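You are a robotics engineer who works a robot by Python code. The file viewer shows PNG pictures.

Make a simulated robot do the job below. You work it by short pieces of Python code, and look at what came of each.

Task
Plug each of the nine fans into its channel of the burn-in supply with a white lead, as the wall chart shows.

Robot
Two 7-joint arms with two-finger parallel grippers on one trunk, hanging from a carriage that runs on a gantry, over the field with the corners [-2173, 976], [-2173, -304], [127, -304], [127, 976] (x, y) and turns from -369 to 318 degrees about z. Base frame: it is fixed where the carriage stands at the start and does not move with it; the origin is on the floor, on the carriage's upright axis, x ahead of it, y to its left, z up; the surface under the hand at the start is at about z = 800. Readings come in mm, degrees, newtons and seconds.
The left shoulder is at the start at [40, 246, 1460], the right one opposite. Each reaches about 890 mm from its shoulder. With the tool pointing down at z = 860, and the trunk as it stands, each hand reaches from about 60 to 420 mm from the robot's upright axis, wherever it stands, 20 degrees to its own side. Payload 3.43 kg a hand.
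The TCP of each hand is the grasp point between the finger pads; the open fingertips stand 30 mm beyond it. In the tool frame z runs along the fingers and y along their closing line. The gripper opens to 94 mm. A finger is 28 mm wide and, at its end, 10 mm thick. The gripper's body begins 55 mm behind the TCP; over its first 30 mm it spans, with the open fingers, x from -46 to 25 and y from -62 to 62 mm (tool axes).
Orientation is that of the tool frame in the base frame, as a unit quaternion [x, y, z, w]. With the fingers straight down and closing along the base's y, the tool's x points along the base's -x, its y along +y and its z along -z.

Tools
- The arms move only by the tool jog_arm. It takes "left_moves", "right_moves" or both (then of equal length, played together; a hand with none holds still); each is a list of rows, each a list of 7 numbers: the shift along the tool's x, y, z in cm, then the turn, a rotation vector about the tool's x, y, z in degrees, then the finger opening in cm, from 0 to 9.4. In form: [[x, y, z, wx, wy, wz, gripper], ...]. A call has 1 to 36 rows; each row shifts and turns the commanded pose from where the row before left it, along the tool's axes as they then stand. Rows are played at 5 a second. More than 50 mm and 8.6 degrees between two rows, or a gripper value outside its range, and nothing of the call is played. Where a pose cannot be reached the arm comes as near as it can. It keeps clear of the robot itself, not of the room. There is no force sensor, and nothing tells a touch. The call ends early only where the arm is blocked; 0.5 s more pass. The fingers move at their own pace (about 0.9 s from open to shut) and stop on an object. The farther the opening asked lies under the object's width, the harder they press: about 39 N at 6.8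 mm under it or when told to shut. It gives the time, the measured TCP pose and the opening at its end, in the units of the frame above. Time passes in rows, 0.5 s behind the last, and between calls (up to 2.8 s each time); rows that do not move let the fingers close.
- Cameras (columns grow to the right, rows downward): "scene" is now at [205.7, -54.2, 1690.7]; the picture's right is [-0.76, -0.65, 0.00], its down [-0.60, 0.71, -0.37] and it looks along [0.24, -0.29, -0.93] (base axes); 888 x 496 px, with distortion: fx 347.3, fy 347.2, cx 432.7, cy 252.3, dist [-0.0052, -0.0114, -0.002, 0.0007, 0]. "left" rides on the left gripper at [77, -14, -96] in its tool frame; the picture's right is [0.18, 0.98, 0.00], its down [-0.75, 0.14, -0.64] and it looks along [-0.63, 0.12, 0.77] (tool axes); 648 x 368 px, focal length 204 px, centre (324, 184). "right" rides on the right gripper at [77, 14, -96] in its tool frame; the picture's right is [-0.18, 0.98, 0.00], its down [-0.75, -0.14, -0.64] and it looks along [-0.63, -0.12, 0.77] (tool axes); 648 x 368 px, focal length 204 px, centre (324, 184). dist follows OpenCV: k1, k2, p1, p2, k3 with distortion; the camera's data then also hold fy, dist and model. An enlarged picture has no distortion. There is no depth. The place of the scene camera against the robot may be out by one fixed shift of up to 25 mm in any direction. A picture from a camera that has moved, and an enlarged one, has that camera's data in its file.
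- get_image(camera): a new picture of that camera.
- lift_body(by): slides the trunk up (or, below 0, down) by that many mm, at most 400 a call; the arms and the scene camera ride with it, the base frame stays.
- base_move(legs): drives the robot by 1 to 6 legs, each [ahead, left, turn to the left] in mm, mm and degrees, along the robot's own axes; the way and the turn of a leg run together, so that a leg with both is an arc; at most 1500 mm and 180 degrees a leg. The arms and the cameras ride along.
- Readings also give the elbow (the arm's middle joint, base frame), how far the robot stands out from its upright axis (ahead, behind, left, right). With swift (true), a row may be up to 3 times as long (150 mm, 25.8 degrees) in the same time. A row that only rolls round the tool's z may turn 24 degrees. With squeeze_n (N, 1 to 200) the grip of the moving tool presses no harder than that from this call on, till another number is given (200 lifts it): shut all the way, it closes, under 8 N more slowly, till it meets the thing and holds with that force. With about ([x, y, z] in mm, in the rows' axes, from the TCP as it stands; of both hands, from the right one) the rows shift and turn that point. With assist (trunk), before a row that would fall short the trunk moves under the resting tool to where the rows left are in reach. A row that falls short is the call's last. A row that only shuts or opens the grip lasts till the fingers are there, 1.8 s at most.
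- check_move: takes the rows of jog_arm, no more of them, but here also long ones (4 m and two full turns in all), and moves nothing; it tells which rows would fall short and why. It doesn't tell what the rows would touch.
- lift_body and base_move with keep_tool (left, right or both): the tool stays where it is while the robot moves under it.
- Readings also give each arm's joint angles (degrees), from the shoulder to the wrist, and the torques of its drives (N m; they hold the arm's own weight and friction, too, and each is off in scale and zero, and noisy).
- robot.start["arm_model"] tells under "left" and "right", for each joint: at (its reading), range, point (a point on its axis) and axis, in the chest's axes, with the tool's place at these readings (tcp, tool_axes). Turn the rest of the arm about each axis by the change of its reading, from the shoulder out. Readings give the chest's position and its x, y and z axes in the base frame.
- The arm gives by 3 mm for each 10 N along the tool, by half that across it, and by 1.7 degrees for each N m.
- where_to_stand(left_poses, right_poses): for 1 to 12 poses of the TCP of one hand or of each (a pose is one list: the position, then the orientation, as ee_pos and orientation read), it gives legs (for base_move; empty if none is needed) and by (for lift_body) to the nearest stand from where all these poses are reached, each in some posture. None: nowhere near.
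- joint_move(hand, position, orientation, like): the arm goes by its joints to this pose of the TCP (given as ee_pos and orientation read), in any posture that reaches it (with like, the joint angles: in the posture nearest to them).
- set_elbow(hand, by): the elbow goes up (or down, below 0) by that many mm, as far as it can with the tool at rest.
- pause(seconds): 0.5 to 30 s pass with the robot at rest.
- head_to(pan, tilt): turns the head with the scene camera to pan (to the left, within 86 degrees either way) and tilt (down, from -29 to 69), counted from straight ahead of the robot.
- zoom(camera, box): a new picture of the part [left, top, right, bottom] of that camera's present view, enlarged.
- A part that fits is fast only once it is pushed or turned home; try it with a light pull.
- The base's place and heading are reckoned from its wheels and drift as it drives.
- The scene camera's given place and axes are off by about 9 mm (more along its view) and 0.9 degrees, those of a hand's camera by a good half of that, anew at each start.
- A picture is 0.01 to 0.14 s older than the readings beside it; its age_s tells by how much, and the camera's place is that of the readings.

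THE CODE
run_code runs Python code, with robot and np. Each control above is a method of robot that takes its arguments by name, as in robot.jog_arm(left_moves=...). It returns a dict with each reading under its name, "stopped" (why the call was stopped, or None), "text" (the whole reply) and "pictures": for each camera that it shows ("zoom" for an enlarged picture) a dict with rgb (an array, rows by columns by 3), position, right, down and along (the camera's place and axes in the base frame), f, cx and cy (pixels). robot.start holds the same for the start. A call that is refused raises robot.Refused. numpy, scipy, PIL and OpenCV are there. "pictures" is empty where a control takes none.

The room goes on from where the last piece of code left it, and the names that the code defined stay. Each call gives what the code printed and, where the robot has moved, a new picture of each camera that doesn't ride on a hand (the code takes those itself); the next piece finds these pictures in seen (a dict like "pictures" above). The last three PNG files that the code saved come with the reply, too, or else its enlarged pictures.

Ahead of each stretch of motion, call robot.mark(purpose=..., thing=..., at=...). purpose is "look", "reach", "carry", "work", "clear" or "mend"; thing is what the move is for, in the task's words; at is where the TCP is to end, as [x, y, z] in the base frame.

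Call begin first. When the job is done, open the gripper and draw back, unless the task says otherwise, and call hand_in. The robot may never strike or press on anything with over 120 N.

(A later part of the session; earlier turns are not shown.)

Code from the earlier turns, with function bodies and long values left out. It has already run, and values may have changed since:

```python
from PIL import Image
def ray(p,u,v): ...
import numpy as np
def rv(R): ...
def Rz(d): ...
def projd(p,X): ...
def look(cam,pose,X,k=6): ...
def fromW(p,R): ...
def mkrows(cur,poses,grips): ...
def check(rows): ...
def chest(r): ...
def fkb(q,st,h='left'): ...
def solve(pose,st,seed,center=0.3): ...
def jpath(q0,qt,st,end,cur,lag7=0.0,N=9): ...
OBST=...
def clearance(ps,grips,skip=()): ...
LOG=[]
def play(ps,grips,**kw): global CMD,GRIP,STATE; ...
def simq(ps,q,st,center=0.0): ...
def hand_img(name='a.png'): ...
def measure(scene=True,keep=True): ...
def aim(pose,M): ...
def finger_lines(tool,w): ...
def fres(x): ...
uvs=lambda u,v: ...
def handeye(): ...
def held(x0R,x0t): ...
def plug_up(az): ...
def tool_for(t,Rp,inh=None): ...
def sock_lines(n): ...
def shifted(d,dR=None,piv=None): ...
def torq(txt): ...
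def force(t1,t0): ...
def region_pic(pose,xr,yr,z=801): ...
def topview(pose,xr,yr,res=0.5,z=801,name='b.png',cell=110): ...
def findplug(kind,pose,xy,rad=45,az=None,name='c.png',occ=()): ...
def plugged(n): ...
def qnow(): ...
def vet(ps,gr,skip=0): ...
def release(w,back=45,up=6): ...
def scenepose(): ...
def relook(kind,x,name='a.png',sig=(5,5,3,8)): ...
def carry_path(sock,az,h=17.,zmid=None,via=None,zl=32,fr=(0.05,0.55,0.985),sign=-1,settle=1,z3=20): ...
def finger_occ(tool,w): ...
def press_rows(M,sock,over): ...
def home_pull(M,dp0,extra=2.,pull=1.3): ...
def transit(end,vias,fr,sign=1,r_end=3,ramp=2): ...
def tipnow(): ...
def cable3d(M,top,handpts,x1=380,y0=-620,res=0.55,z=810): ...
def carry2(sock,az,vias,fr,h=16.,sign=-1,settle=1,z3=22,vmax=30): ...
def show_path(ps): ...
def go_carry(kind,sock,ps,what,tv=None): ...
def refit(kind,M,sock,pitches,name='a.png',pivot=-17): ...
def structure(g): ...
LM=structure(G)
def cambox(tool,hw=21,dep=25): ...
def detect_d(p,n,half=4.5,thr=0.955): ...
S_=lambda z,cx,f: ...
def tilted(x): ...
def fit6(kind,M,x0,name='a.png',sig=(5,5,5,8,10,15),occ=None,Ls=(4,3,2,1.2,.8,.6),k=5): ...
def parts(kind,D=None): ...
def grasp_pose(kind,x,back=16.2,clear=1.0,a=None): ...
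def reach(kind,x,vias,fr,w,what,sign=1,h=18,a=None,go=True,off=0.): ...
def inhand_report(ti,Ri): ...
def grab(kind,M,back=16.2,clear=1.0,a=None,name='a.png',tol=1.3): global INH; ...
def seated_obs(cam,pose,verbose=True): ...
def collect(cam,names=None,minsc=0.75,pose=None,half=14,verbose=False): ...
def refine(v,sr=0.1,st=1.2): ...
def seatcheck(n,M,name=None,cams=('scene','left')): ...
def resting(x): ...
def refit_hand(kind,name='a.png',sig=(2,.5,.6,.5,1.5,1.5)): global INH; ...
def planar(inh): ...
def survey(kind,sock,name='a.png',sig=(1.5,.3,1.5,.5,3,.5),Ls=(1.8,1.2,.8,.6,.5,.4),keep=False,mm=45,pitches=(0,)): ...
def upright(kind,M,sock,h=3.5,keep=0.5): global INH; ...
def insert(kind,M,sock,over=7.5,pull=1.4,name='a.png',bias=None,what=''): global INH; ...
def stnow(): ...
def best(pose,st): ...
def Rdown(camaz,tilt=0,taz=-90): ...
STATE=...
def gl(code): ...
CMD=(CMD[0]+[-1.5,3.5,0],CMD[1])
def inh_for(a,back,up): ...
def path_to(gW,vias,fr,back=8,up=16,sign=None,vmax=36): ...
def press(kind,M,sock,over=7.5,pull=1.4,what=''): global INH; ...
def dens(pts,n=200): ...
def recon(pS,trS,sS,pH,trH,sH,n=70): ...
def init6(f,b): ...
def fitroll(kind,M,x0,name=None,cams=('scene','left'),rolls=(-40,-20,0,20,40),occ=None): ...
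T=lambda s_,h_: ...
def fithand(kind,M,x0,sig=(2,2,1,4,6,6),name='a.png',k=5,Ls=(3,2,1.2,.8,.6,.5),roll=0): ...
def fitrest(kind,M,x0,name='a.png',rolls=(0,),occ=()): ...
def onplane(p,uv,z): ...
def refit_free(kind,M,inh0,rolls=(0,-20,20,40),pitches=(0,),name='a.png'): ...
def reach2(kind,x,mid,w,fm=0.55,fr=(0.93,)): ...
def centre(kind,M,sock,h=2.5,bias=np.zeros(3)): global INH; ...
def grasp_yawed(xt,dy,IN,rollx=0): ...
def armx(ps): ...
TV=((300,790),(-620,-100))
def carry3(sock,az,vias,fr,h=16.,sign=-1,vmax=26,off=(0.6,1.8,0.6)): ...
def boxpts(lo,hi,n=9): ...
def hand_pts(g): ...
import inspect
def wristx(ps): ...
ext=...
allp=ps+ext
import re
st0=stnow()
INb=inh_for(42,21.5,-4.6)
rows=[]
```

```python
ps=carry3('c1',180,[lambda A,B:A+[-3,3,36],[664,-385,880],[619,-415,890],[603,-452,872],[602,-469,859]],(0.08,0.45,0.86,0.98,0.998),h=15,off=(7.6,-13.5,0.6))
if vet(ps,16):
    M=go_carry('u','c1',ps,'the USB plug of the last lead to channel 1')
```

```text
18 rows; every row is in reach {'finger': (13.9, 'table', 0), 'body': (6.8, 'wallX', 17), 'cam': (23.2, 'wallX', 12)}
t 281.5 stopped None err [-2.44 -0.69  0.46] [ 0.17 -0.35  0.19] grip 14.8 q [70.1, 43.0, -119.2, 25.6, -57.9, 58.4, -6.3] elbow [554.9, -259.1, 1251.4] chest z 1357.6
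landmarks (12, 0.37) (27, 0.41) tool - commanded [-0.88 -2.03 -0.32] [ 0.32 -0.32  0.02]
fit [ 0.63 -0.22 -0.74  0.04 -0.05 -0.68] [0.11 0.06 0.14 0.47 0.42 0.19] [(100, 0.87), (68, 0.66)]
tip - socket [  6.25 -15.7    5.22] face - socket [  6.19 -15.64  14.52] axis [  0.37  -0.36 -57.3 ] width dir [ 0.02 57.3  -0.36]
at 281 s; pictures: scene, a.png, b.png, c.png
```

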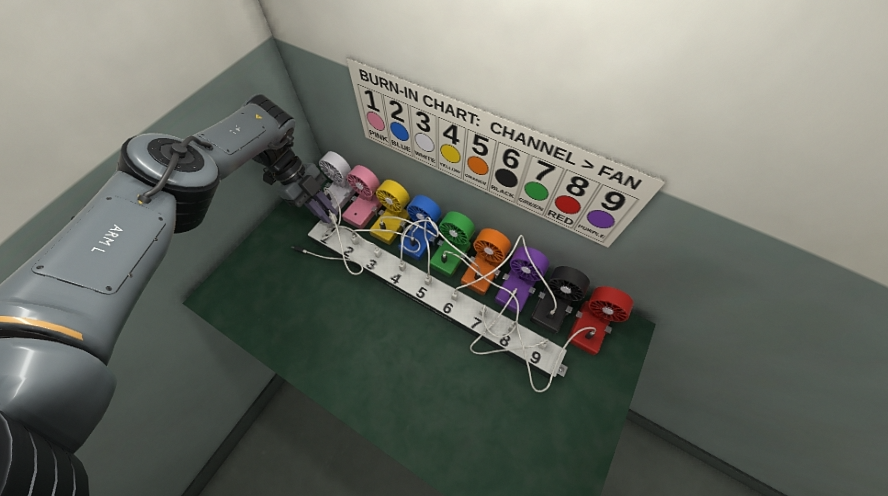

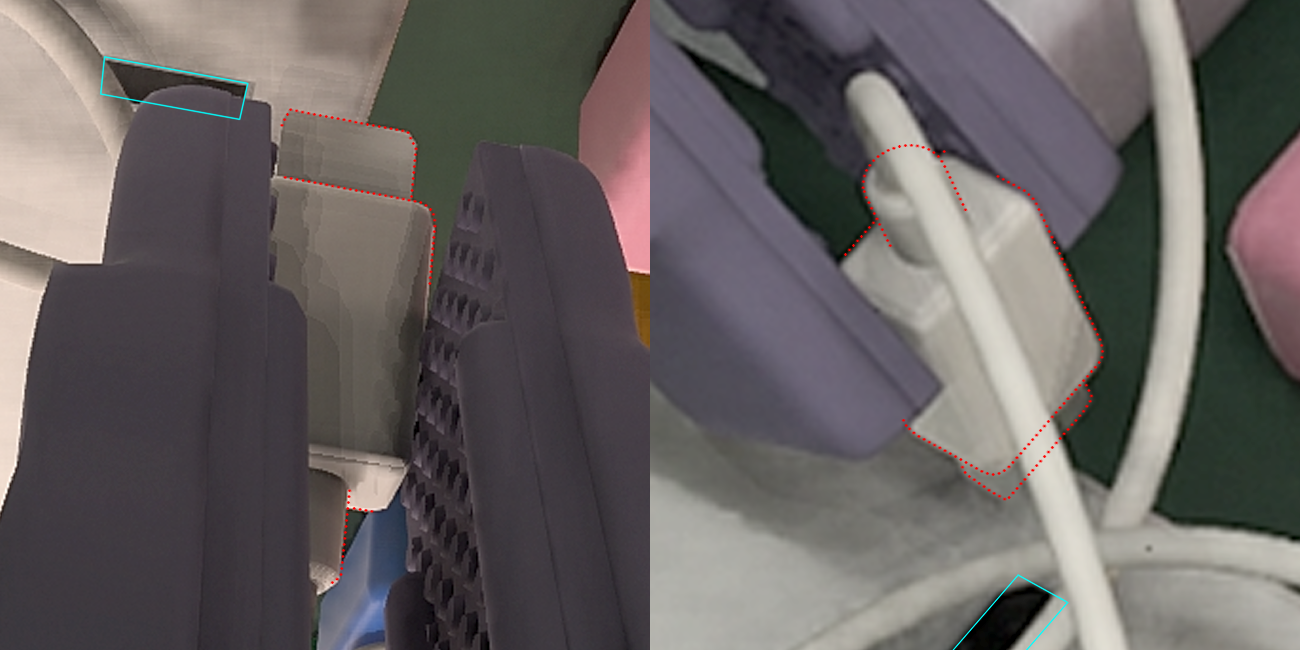

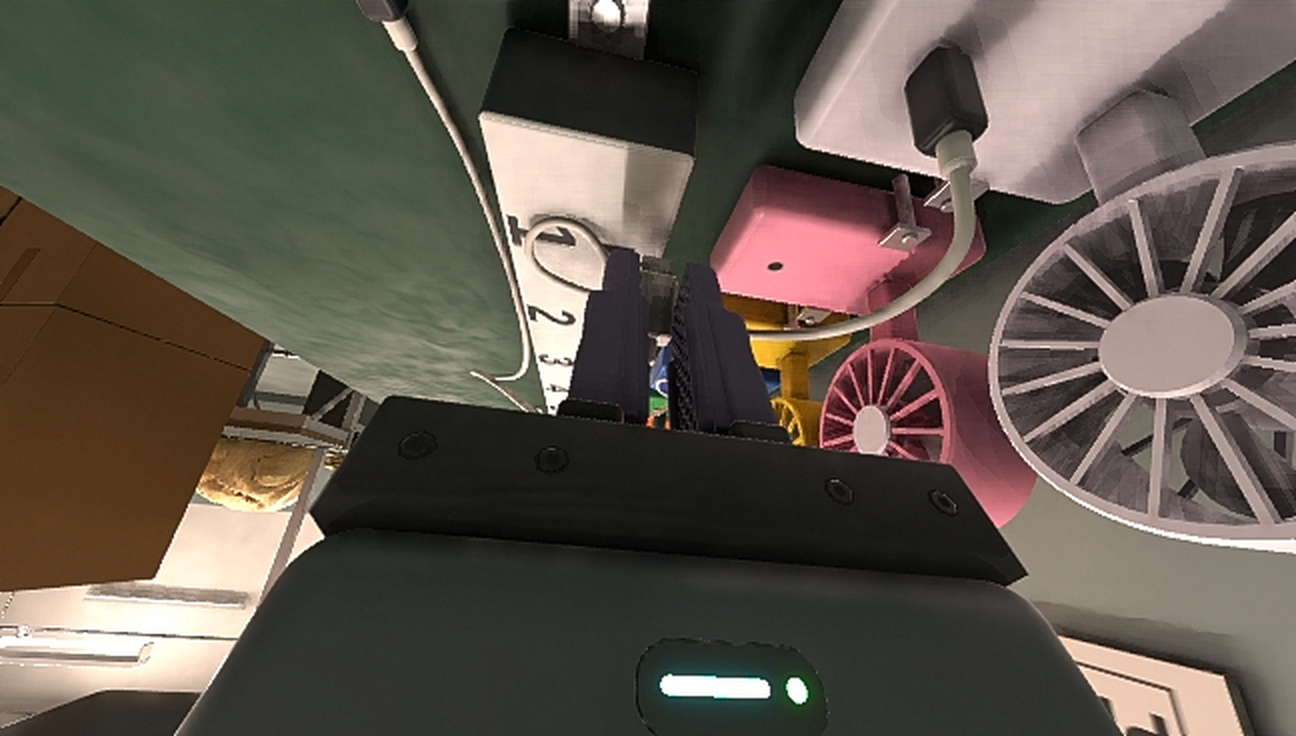

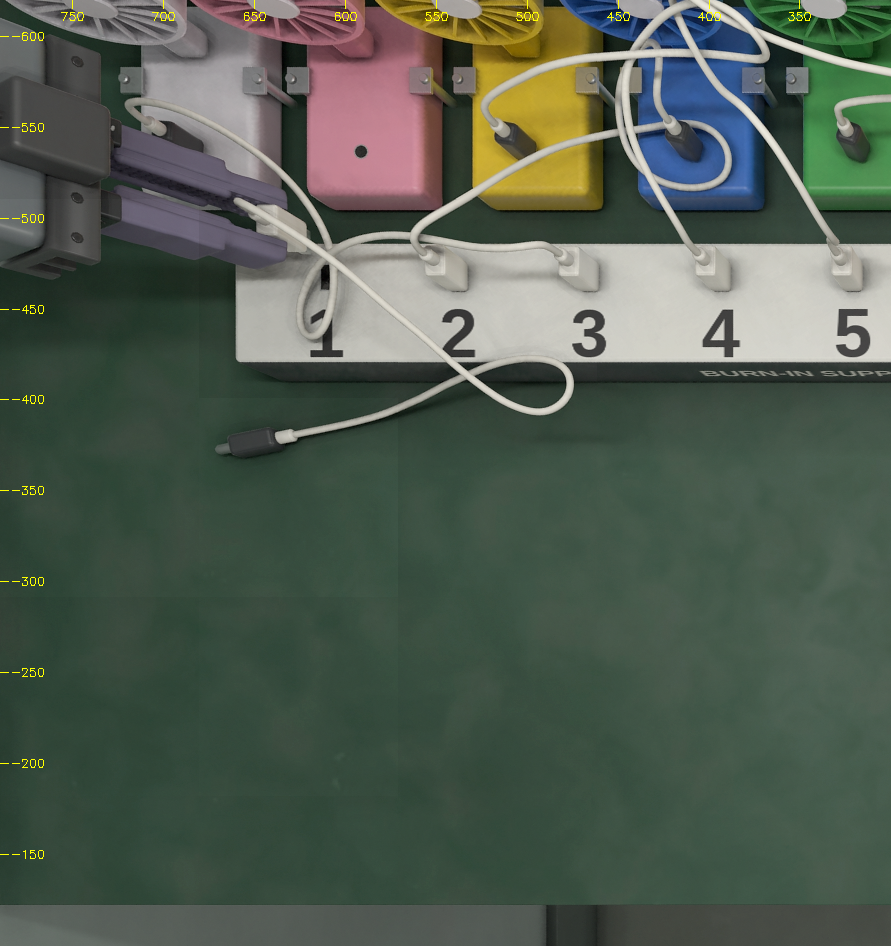

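```python
INH=M['inh'];d=LM['c1']-M['tip']
ps=[shifted(d+np.array(v,float)) for v in [(3,-13,3.2),(0,-5,2.2),(-1,5,2.2),(-1,10,2.2),(-1,10,2.2),(0,4,2.2),(0,0,2.2),(0,0,2.2)]]
if vet(ps,16):
    robot.mark(purpose='carry',thing='the USB plug of the last lead to channel 1, easing a lead off the socket',at=ps[-1][0].tolist())
    play(ps,0);M=survey('u','c1',sig=(1,.3,1,.5,1,.5))
    pH=look('left',M['left'],LM['c1']+[0,8,8],3);pS=look('scene',M['scene'],LM['c1']+[0,0,8],6)
    Image.fromarray(pH['rgb']).resize((pH['rgb'].shape[1]*2,pH['rgb'].shape[0]*2),Image.LANCZOS).save('b.png')
    Image.fromarray(pS['rgb']).save('c.png')
```

```text
8 rows; every row is in reach {'finger': (16.0, 'supply', 1), 'body': (10.0, 'wallX', 0), 'cam': (28.4, 'wallX', 0)}
t 283.3 stopped None err [-2.99 -0.09  1.07] [ 0.06 -0.1   0.22] grip 14.8 q [67.8, 47.5, -106.4, 31.1, -65.3, 47.8, -12.4] elbow [575.6, -242.5, 1253.6] chest z 1358.0
seated f1 [0.61 1.78 0.62] [(230, 0.61)]
seated c2 [0.67 1.16 0.03] [(161, 0.03)]
landmarks (4, 1.01) (25, 0.4) tool - commanded [-1.51 -1.33 -0.49] [0.14 0.1  0.09]
fit [ 0.04  0.08 -0.09 -0.02 -0.85  0.08] [0.13 0.06 0.17 0.47 0.42 0.21] [(101, 0.87), (70, 0.57)]
tip - socket [-0.8   0.63  2.12] face - socket [-0.93  0.7  11.42] axis [  0.8   -0.46 -57.29] width dir [-0.07 57.3  -0.46]
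at 283 s; pictures: scene, a.png, b.png, c.png
```

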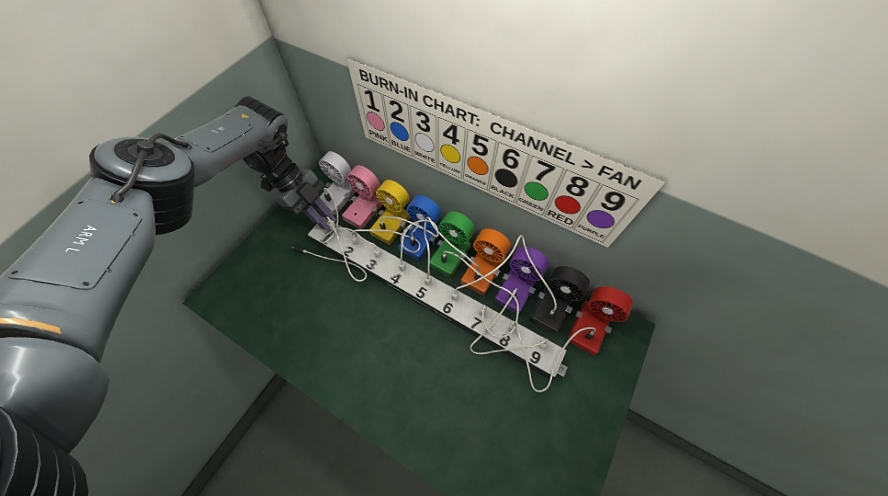

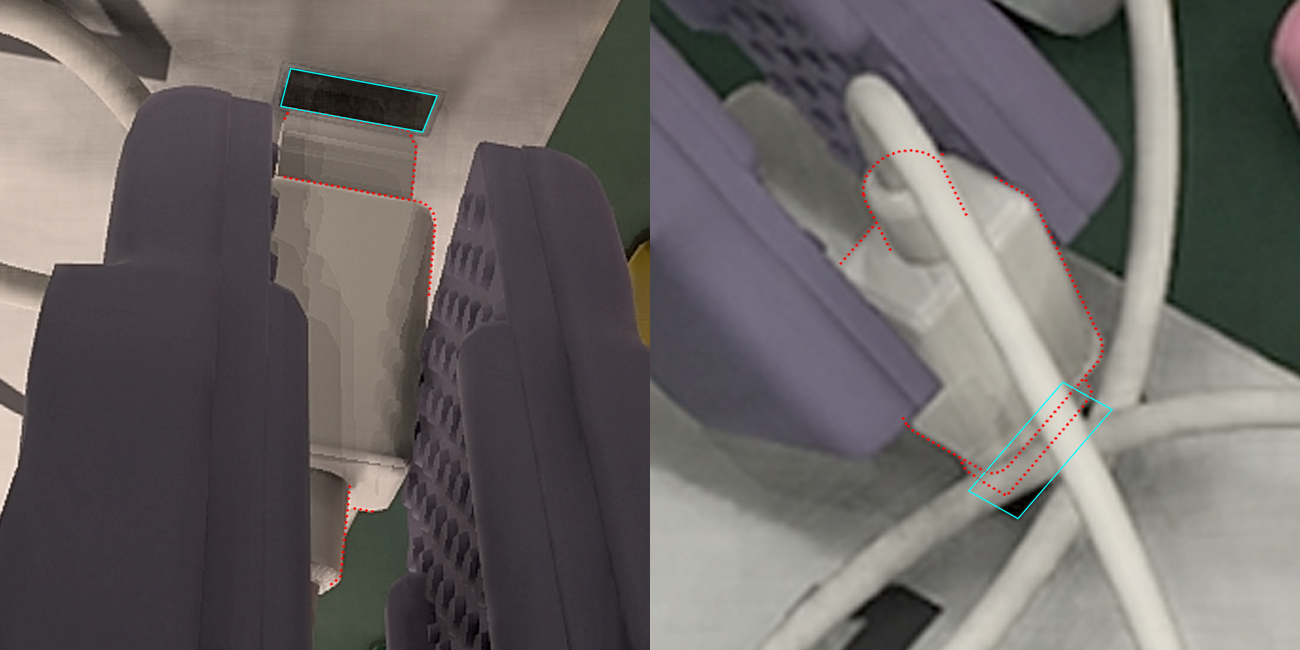

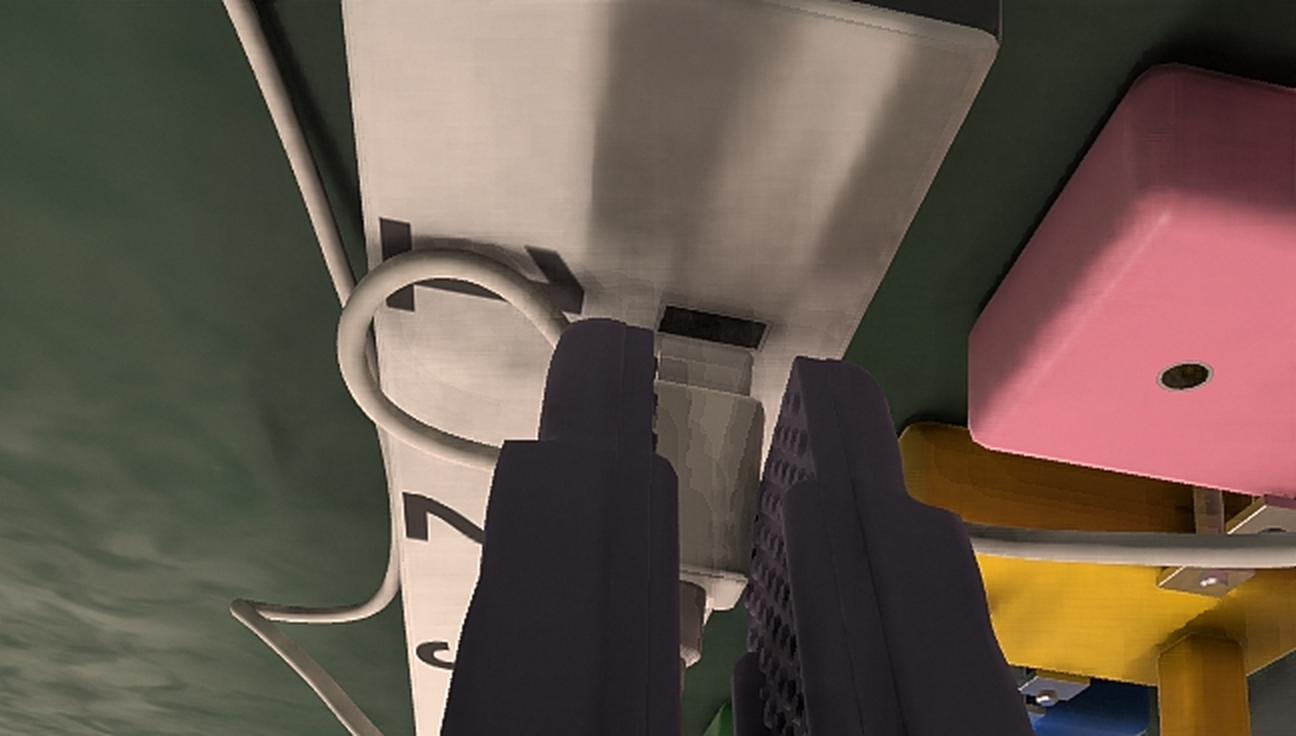

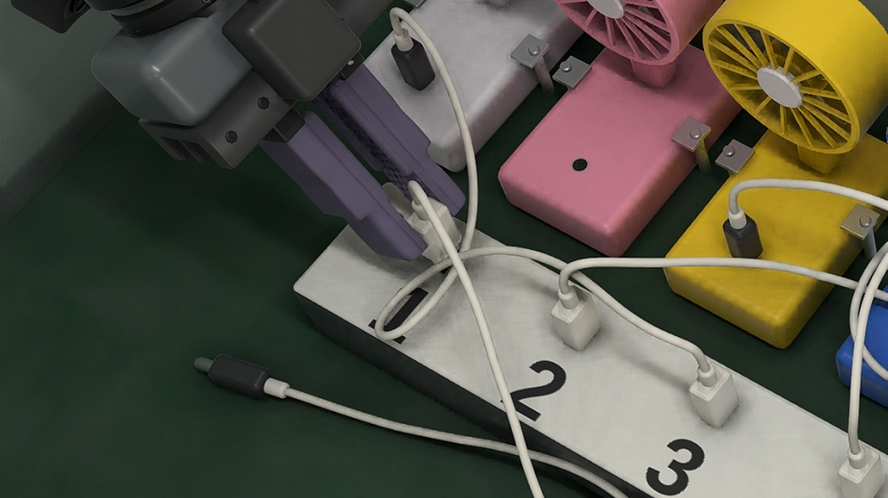

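```python
trS=[(425,276),(405,292),(390,307),(381,322),(380,333),(390,339),(410,324),(430,305)]
trH=[(600,385),(565,335),(520,290),(470,266),(420,264),(375,290),(352,340),(370,400),(420,435),(495,458)]
X,E=recon(pS,trS,1,pH,trH,2,n=16);print(np.c_[X-LM['c1'],E].round(1))
for uv in [(425,276),(437,269),(450,262),(462,256),(475,252)]:
    o,d_=ray(pS,*uv);print(uv,[(o+d_*((835+z-o[2])/d_[2])-LM['c1']).round(1).tolist() for z in (8,12,16,20,24)])
uv=projd(pS,LM['c1']+[0,4,10]);u,v=np.round(uv).astype(int);cr=pS['rgb'][v-55:v+55,u-70:u+70].astype(float)
cr=(np.clip((cr-60)/150,0,1)*255).astype(np.uint8);Image.fromarray(cr).resize((1120,880),Image.LANCZOS).save('a.png')
```

```text
[[ -2.1  14.5   8.6   0. ]
 [  0.1  17.5   6.5   0. ]
 [  2.1  20.6   4.5   0.1]
 [  3.7  24.    3.    0.1]
 [  4.9  27.5   2.    0.1]
 [  5.3  31.3   1.5   0. ]
 [  4.9  35.2   1.5   0.1]
 [  3.1  39.6   2.4   0. ]
 [ -1.2  44.1   5.2   0.2]
 [ -6.7  45.4   7.2   0. ]
 [-11.6  44.3   9.9   0.1]
 [-14.   41.4  12.2   0.1]
 [-14.8  37.5  13.9   0.1]
 [-14.9  33.2  14.9   0.1]
 [-15.2  29.2  15.3   0.1]
 [-16.7  26.4  14.8   0.1]]
(425, 276) [[-1.7, 14.3, 8.0], [-4.3, 15.7, 12.0], [-6.8, 17.0, 16.0], [-9.3, 18.4, 20.0], [-11.8, 19.7, 24.0]]
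(437, 269) [[-3.9, 9.1, 8.0], [-6.4, 10.5, 12.0], [-8.9, 11.9, 16.0], [-11.4, 13.2, 20.0], [-13.9, 14.6, 24.0]]
(450, 262) [[-6.4, 3.7, 8.0], [-8.9, 5.1, 12.0], [-11.4, 6.5, 16.0], [-13.9, 7.9, 20.0], [-16.4, 9.3, 24.0]]
(462, 256) [[-8.8, -1.2, 8.0], [-11.3, 0.2, 12.0], [-13.8, 1.6, 16.0], [-16.3, 3.1, 20.0], [-18.8, 4.5, 24.0]]
(475, 252) [[-12.3, -5.6, 8.0], [-14.7, -4.1, 12.0], [-17.2, -2.7, 16.0], [-19.7, -1.2, 20.0], [-22.1, 0.3, 24.0]]
at 283 s; pictures: a.png
```

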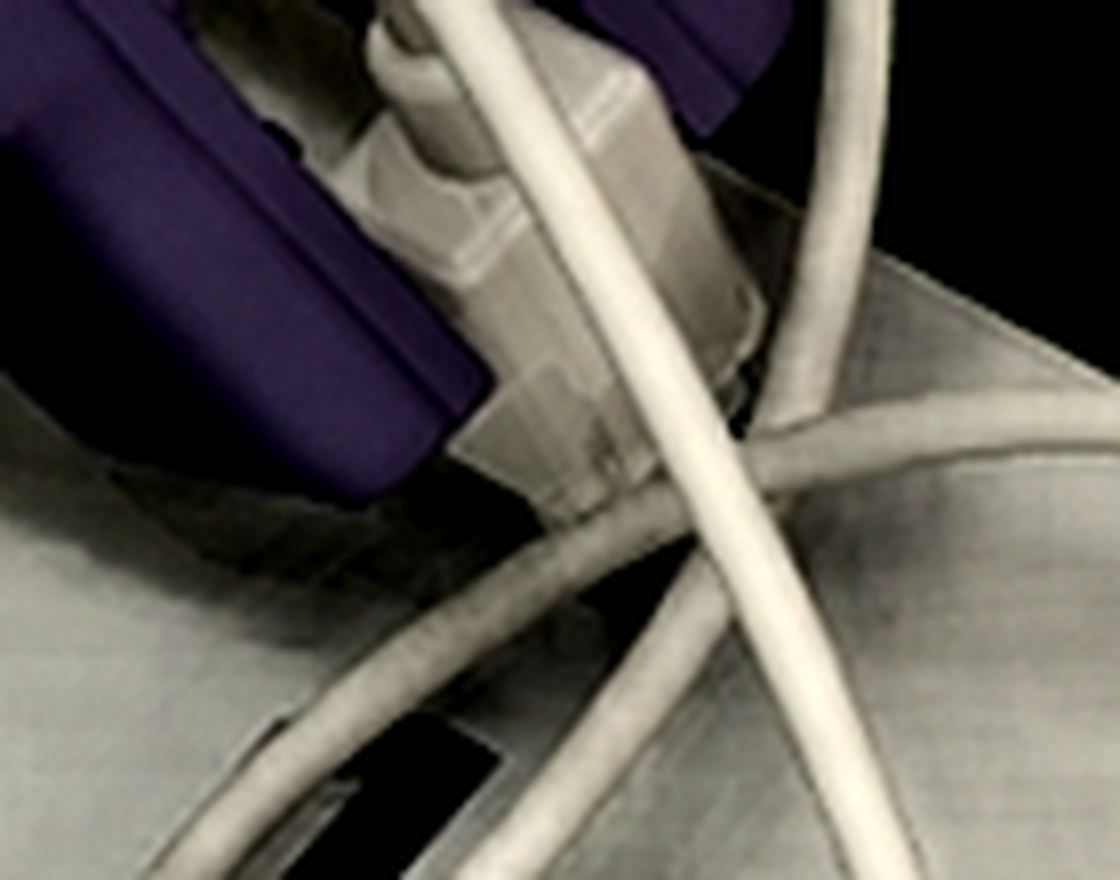

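```python
M=insert('u',M,'c1',over=7.5,what='the USB plug in channel 1')
pS=look('scene',M['scene'],LM['c1']+[0,0,8],6);Image.fromarray(pS['rgb']).save('c.png');hand_img('b.png')
```

```text
t 285.3 stopped None err [-2.19  0.63 -0.11] [ 0.36 -0.35  0.02] grip 14.8 q [67.0, 45.1, -109.6, 27.7, -62.9, 50.8, -11.4] elbow [564.1, -251.0, 1246.4] chest z 1357.6
force [-0.03 -1.3   4.84]
seated f1 [1.26 1.64 0.33] [(230, 0.61)]
seated c2 [-1.37  2.89 -0.16] [(161, 0.16)]
landmarks (3, 0.41) (25, 0.35) tool - commanded [-1.55 -1.49 -1.71] [ 0.35 -0.32  0.14]
fit [ 0.17  0.14 -0.26  0.    0.66  0.32] [0.19 0.08 0.23 0.48 0.88 0.25] [(68, 0.88), (57, 0.6)]
tip - socket [-0.15  0.24 -9.43] face - socket [-0.24  0.23 -0.13] axis [  0.56   0.07 -57.3 ] width dir [-0.11 57.3   0.07]
give [-0.04 -0.16 -1.22]
at 285 s; pictures: scene, a.png, c.png, b.png
```

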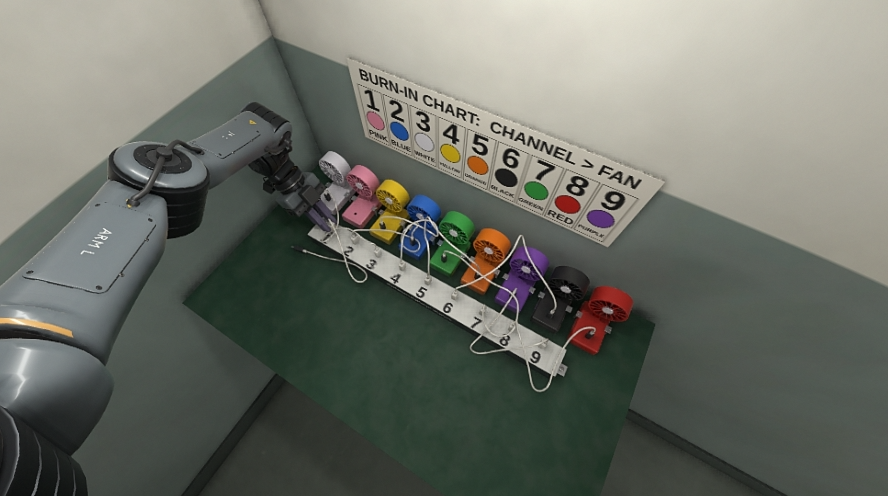

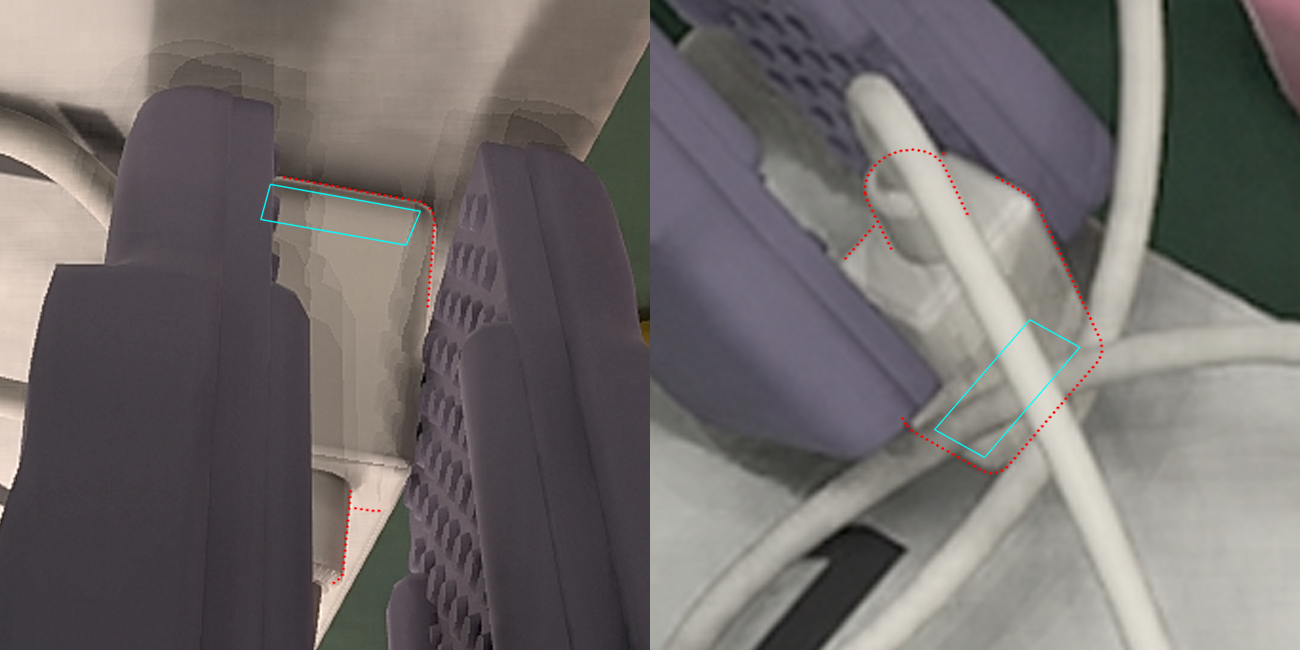

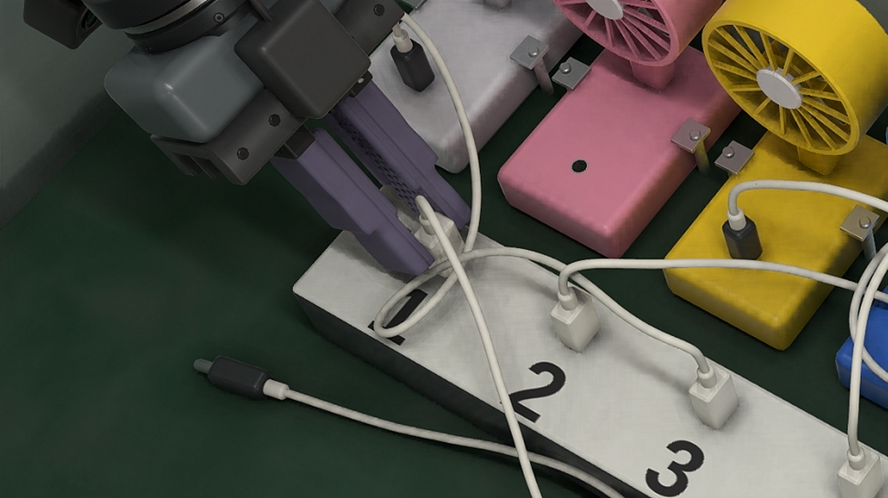

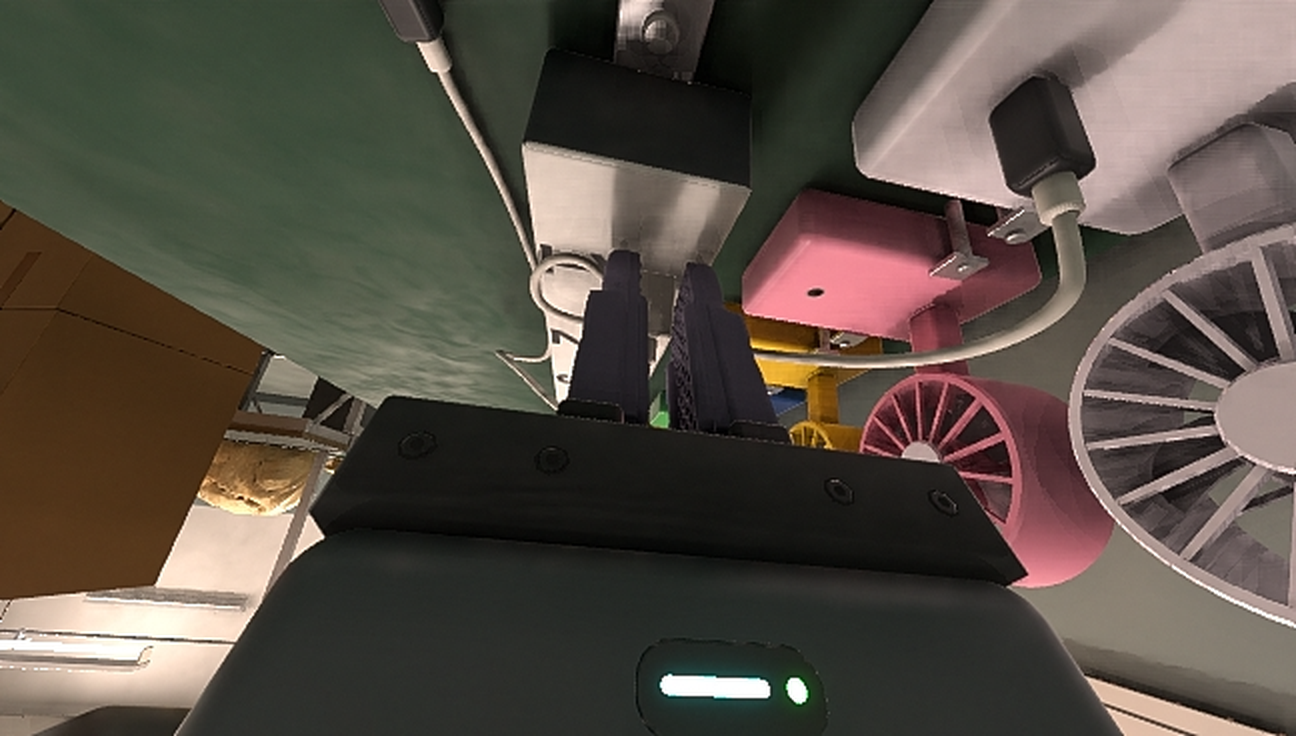

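```python
xb=findplug('b',M['scene'],(665,-371),rad=20,az=8,name=None)
xt,im=fitroll('b',M,np.r_[xb,0,0],name='a.png')
print(xt)
seatcheck('f1',M,cams=('left',))
topview(M['scene'],*TV,0.55,name='c.png',z=810);None
```

```text
found b [ 667.97 -376.54  800.7    11.78] 4.5 [(84, 0.95)]
   112 [ 667.8 -376.2  801.9   12.    -1.5  -31.9] [(86, 0.62), (182, 0.59)]
   149 [ 668.1 -376.4  801.1   11.6    0.4   -1.7] [(83, 0.89), (182, 0.75)]
   149 [ 668.1 -376.4  801.1   11.7    0.4   -1. ] [(84, 0.89), (182, 0.74)]
   148 [ 668.1 -376.4  801.1   11.7    0.4   -0.4] [(84, 0.88), (181, 0.74)]
   114 [ 667.9 -376.2  802.1   12.    -1.7   58.4] [(86, 0.69), (181, 0.55)]
[ 668.1  -376.45  801.06   11.63    0.37   -1.75]
seat f1 [-0.02 -0.16 -0.46  0.8  -0.67 -3.21] sd z 0.22 [(300, 0.66)]
at 285 s; pictures: a.png, c.png
```

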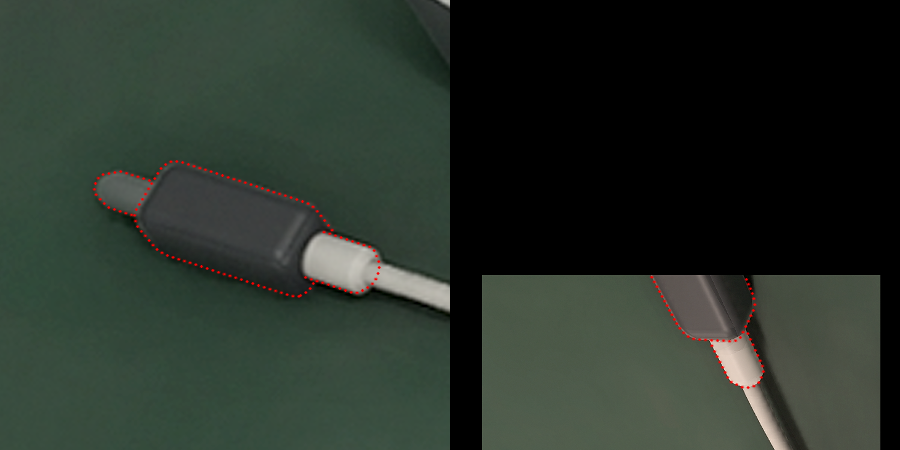

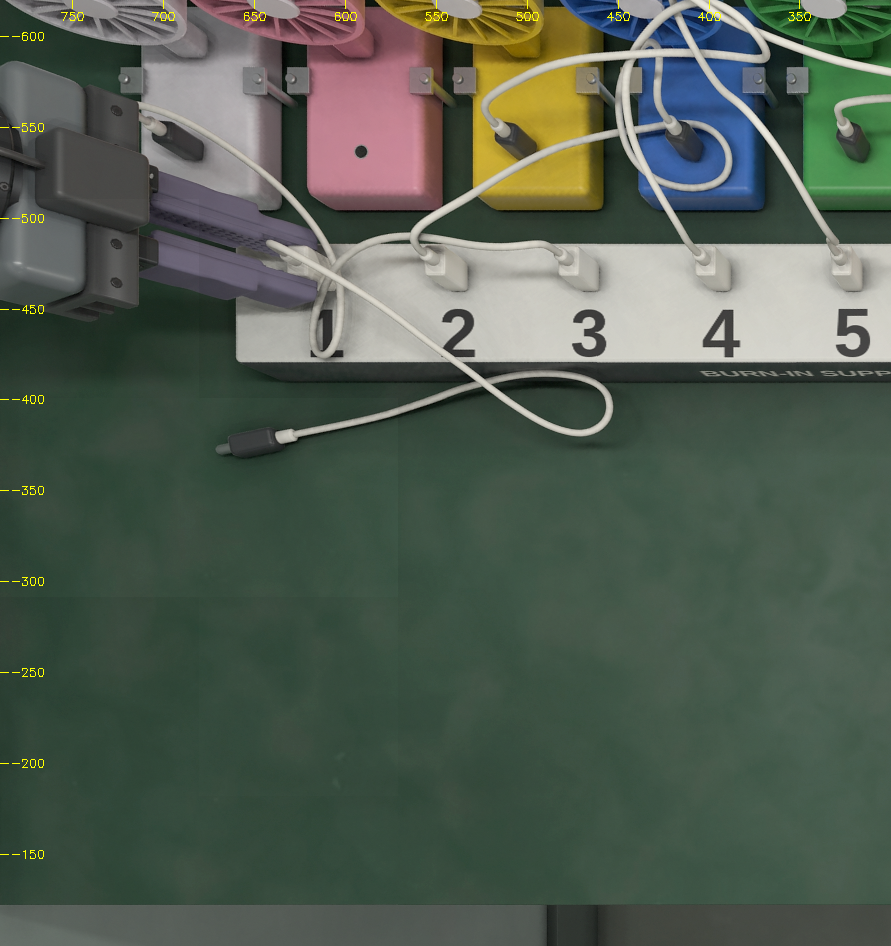

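```python
xt=np.r_[xb[:2]*0.5+xt[:2]*0.5,800.7,11.7,0,0];OBST['plug_c1']=([589.5,-467,835],[600.5,-451,870])
a=42;IN=inh_for(a,27.5*np.sin(np.radians(a))+2.9,-4.6)
for dy in (-4,-6,-9):
    gW=grasp_yawed(xt,dy,IN);g=fromW(*gW);print(dy,clearance([g],[24]),simq([g]*3,np.array([71,28,-132,72,-82,-26,70.]),stnow(),0.0)[-1].round())
gW=grasp_yawed(xt,-6,IN)
A=CMD[0]+CMD[1]@[0,0,30.];print(A)
ps=[CMD]+path_to(gW,[A+[5,0,30],A+[18,16,62],[645,-402,892],lambda B:B+[0,-2,26]],(0.03,0.25,0.7,0.96),back=8,up=16,vmax=30)
vet(ps,24,skip=2);print([(p+R@[0,0,30]).round().astype(int).tolist() for p,R in ps]);print(armx(ps))
print(simq(ps,np.array(STATE['left_joint angles']),stnow(),0.0).round()[::2])
print([clearance([p_],[24]) for p_ in ps[:6]])
```

```text
-4 {'finger': (-1.9, 'supply', 0), 'body': (-0.7, 'supply', 0), 'cam': (79.1, 'plug_c1', 0)} [  72.   35. -135.   67.  -72.  -26.   55.    0.]
-6 {'finger': (-0.5, 'supply', 0), 'body': (2.5, 'supply', 0), 'cam': (80.4, 'plug_c1', 0)} [  73.   36. -135.   69.  -71.  -27.   55.    0.]
-9 {'finger': (1.3, 'table', 0), 'body': (7.4, 'supply', 0), 'cam': (81.6, 'plug_c1', 0)} [  74.   37. -137.   71.  -69.  -30.   54.    0.]
[ 605.3  -456.93  850.31]
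15 rows; every row is in reach {'finger': (1.1, 'supply', 11), 'body': (9.9, 'plug_c1', 11), 'cam': (32.1, 'wallX', 0)}
[[605, -457, 850], [607, -457, 864], [612, -456, 888], [618, -449, 906], [624, -440, 912], [629, -432, 910], [635, -423, 907], [640, -414, 901], [644, -405, 895], [647, -396, 886], [650, -387, 873], [651, -382, 856], [651, -380, 839], [651, -380, 830], [651, -380, 830]]
[714. 712. 703. 681. 658. 642. 642. 639. 633. 622. 605. 578. 564. 558. 559.]
[[  67.   45. -111.   27.  -62.   53.  -11.    0.]
 [  68.   54.  -94.   41.  -72.   31.  -12.    0.]
 [  69.   65.  -86.   67.  -72.    7.    3.    0.]
 [  69.   66.  -89.   78.  -73.  -10.   14.    0.]
 [  68.   64.  -92.   83.  -77.  -27.   25.    0.]
 [  65.   56.  -98.   81.  -83.  -40.   39.    0.]
 [  64.   46. -107.   72.  -83.  -44.   48.    0.]
 [  63.   45. -108.   70.  -83.  -44.   48.    0.]]
[{'finger': (2.4, 'plug_c1', 0), 'body': (12.2, 'wallX', 0), 'cam': (30.6, 'wallX', 0)}, {'finger': (2.4, 'plug_c1', 0), 'body': (13.8, 'wallX', 0), 'cam': (30.2, 'wallX', 0)}, {'finger': (18.0, 'plug_c1', 0), 'body': (24.9, 'wallX', 0), 'cam': (32.1, 'wallX', 0)}, {'finger': (36.3, 'plug_c1', 0), 'body': (50.1, 'wallX', 0), 'cam': (40.7, 'wallX', 0)}, {'finger': (42.6, 'plug_c1', 0), 'body': (77.7, 'wallX', 0), 'cam': (51.9, 'wallX', 0)}, {'finger': (40.7, 'plug_c1', 0), 'body': (99.0, 'head2', 0), 'cam': (66.0, 'wallX', 0)}]
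at 285 s; pictures: scene
```

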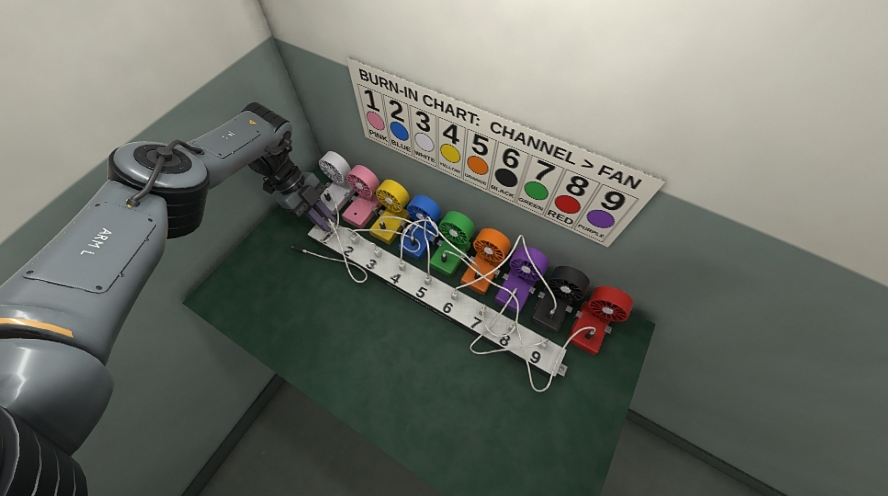

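```python
gW=grasp_yawed(xt,-11.5,IN);g=fromW(*gW);print(clearance([g],[22]))
gH=(gW[0]+[1.5,3,0],gW[1])
ps=[CMD]+path_to(gH,[A+[5,0,30],A+[18,18,62],[646,-395,893],lambda B:B+[0,1,26]],(0.03,0.25,0.72,0.97),back=8,up=16,vmax=30)
gr=[24]*5+[22]*(len(ps)-5)
vet(ps,gr,skip=2);print([(p+R@[0,0,30]).round().astype(int).tolist() for p,R in ps]);print(armx(ps))
print([clearance([p_],[22]) for p_ in ps[-6:]])
```

```text
{'finger': (1.3, 'table', 0), 'body': (9.4, 'supply', 0), 'cam': (82.7, 'plug_c1', 0)}
15 rows; every row is in reach {'finger': (7.8, 'supply', 12), 'body': (19.6, 'plug_c1', 12), 'cam': (32.2, 'wallX', 0)}
[[605, -457, 850], [607, -457, 864], [612, -456, 888], [618, -448, 906], [624, -437, 912], [629, -429, 911], [635, -419, 907], [640, -409, 902], [644, -399, 896], [648, -390, 888], [651, -381, 874], [653, -376, 857], [653, -376, 839], [653, -377, 830], [653, -377, 830]]
[714. 712. 702. 681. 658. 646. 647. 646. 641. 632. 617. 592. 580. 575. 576.]
[{'finger': (44.1, 'supply', 0), 'body': (77.3, 'plug_c1', 0), 'cam': (119.9, 'wallX', 0)}, {'finger': (30.7, 'supply', 0), 'body': (56.1, 'plug_c1', 0), 'cam': (136.5, 'wallX', 0)}, {'finger': (19.3, 'supply', 0), 'body': (35.0, 'plug_c1', 0), 'cam': (123.3, 'plug_c1', 0)}, {'finger': (10.4, 'supply', 0), 'body': (23.8, 'plug_c1', 0), 'cam': (107.3, 'plug_c1', 0)}, {'finger': (7.8, 'supply', 0), 'body': (19.6, 'plug_c1', 0), 'cam': (99.4, 'plug_c1', 0)}, {'finger': (7.8, 'supply', 0), 'body': (19.6, 'plug_c1', 0), 'cam': (99.4, 'plug_c1', 0)}]
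at 285 s; pictures: scene
```

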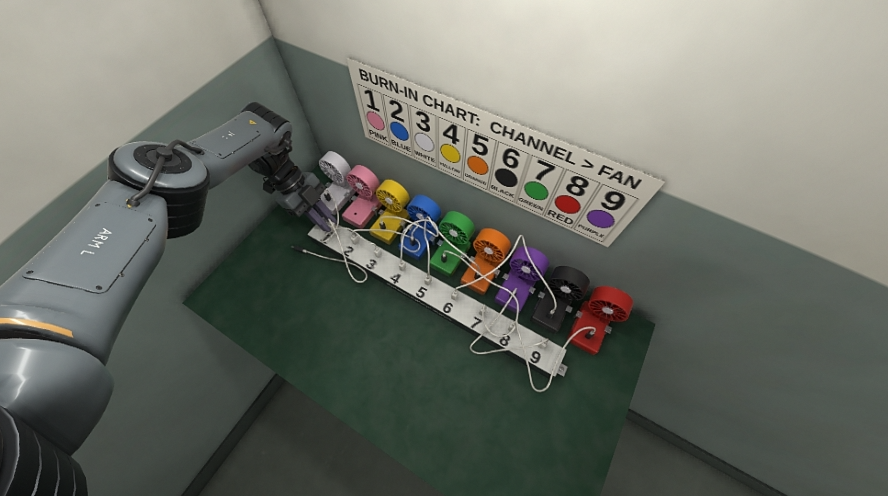

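```python
robot.mark(purpose='clear',thing='the seated USB plug in channel 1',at=ps[3][0].tolist())
play(ps[:4],22);M=measure(keep=False)
seatcheck('c1',M,name='a.png',cams=('left',));seatcheck('f1',M,cams=('left',))
xb=findplug('b',M['scene'],xt[:2],rad=15,az=11,name=None);hand_img('b.png');topview(M['scene'],*TV,0.55,name='c.png',z=810);None
```

```text
t 287.0 stopped None err [-2.54 -0.05  1.1 ] [ 0.24 -0.15  0.16] grip 21.6 q [70.8, 62.3, -92.0, 59.5, -69.9, 18.2, -2.1] elbow [629.3, -187.1, 1296.4] chest z 1357.9
seated f1 [1.47 1.54 0.82] [(188, 0.45)]
seated c1 [1.68 1.91 0.37] [(153, 0.65)]
landmarks (2, 0.24) (25, 0.38) tool - commanded [-1.77 -2.25  0.47] [ 0.18 -0.15  0.21]
seat c1 [-0.03  0.01 -0.18 -0.12 -0.55  0.18] sd z 0.37 [(159, 0.68)]
seat f1 [ 0.16 -0.17 -0.7   0.45 -0.79 -1.89] sd z 0.48 [(196, 0.54)]
found b [ 668.15 -376.53  800.7    11.73] 4.56 [(83, 0.93)]
at 287 s; pictures: scene, a.png, b.png, c.png
```

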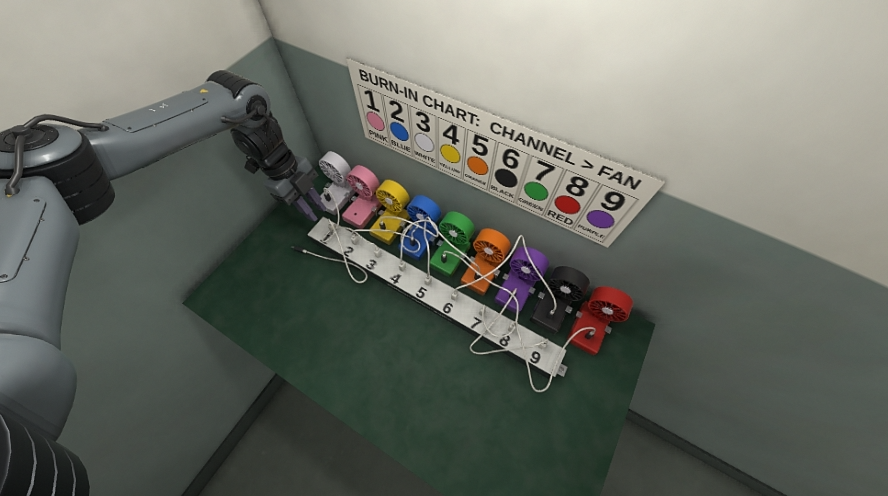

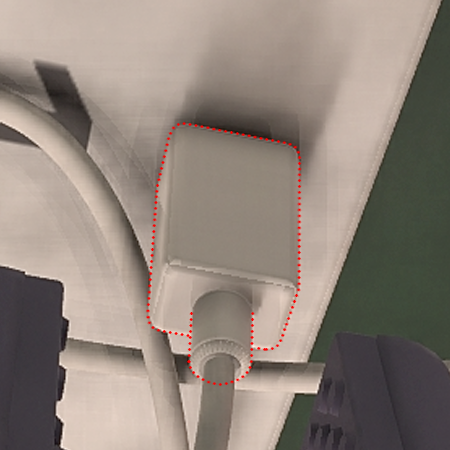

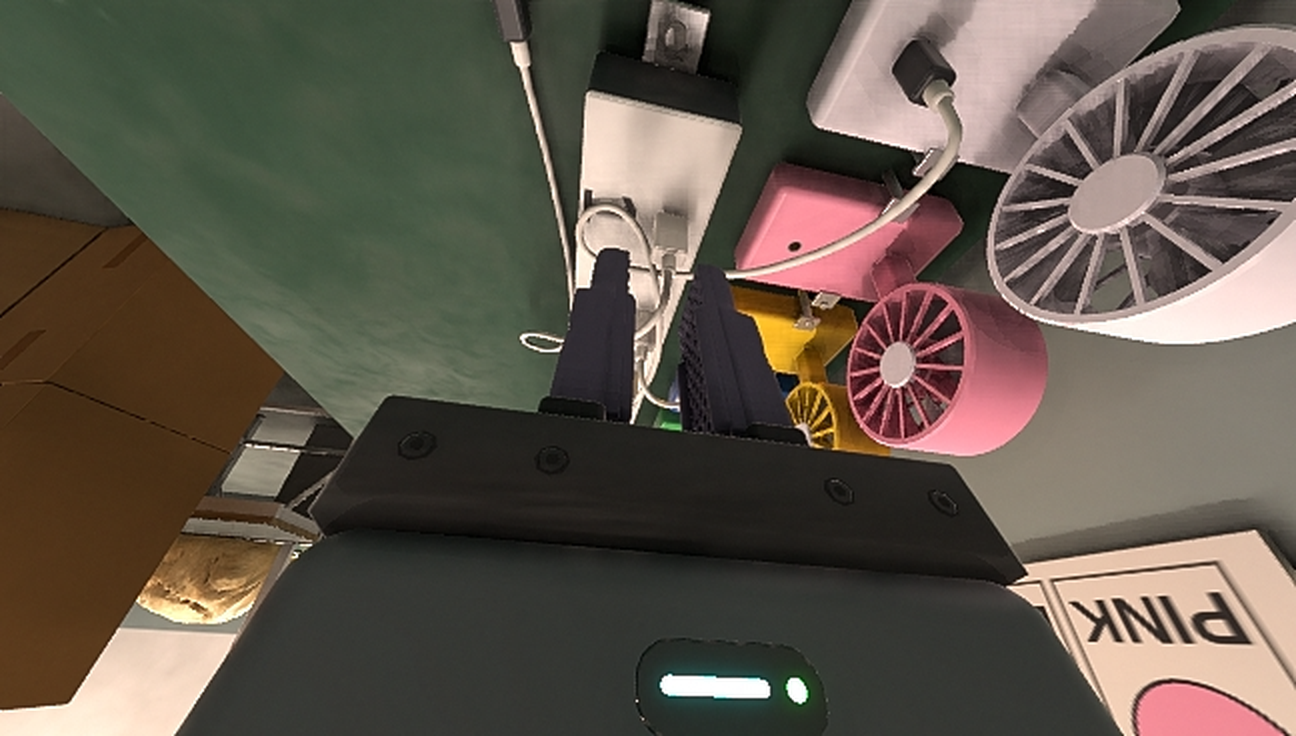

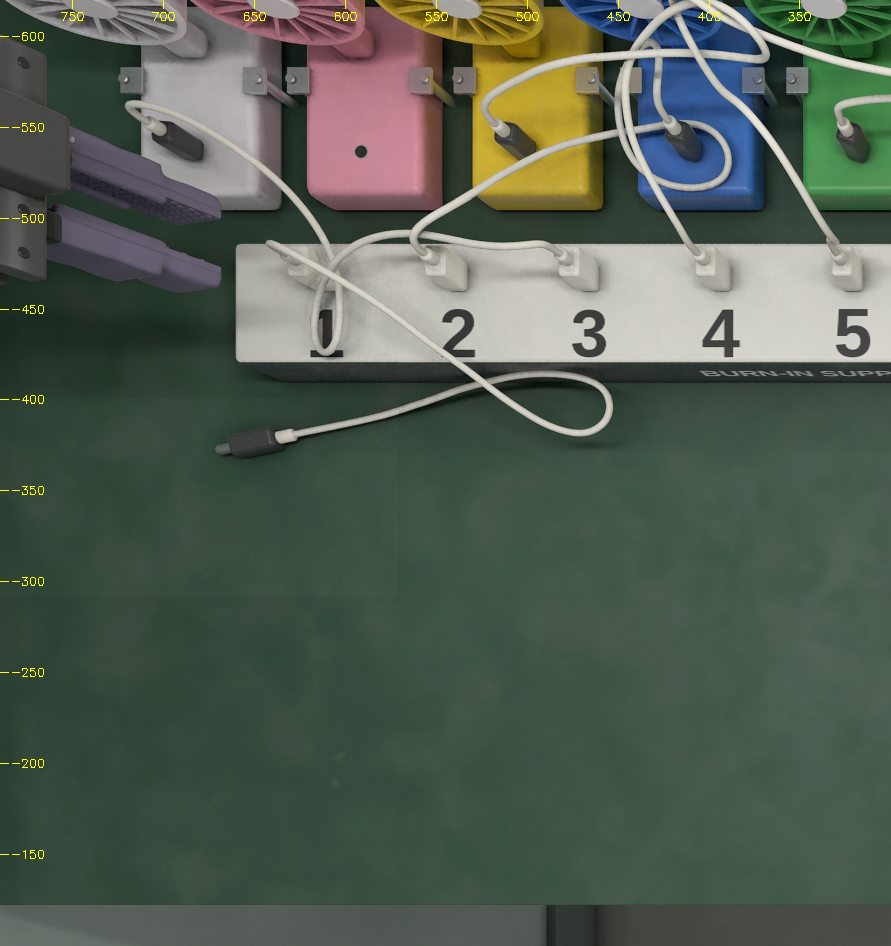

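```python
robot.mark(purpose='reach',thing='the barrel plug of the last lead',at=fromW(*gW)[0].tolist())
play(ps[4:],22);M=measure(keep=False)
xh,im=fitroll('b',M,xt,name='a.png',rolls=(-15,0,15));print(xh-xt);hand_img('b.png');topview(M['scene'],*TV,0.55,name='c.png',z=810);None
```

```text
t 289.6 stopped None err [-1.56  0.93  1.  ] [-0.05 -0.01 -0.1 ] grip 21.6 q [66.9, 46.4, -115.4, 76.9, -79.0, -44.8, 47.5] elbow [568.5, -241.1, 1244.1] chest z 1356.3
seated f1 [ 1.51  0.6  -2.95] [(217, 0.71)]
landmarks (1, 0.14) (21, 0.3) tool - commanded [-3.31  0.69  1.33] [-0.34  0.22 -0.15]
   75 [ 667.4 -375.   800.8   11.8   -0.3  -28.5] [(169, 0.75)]
   85 [ 667.4 -375.   800.8   11.8   -0.     3.8] [(167, 0.85)]
   85 [ 667.4 -375.   800.8   11.8   -0.1    4. ] [(168, 0.85)]
[-0.67  1.5   0.09  0.08 -0.04  3.85]
at 290 s; pictures: scene, a.png, b.png, c.png
```

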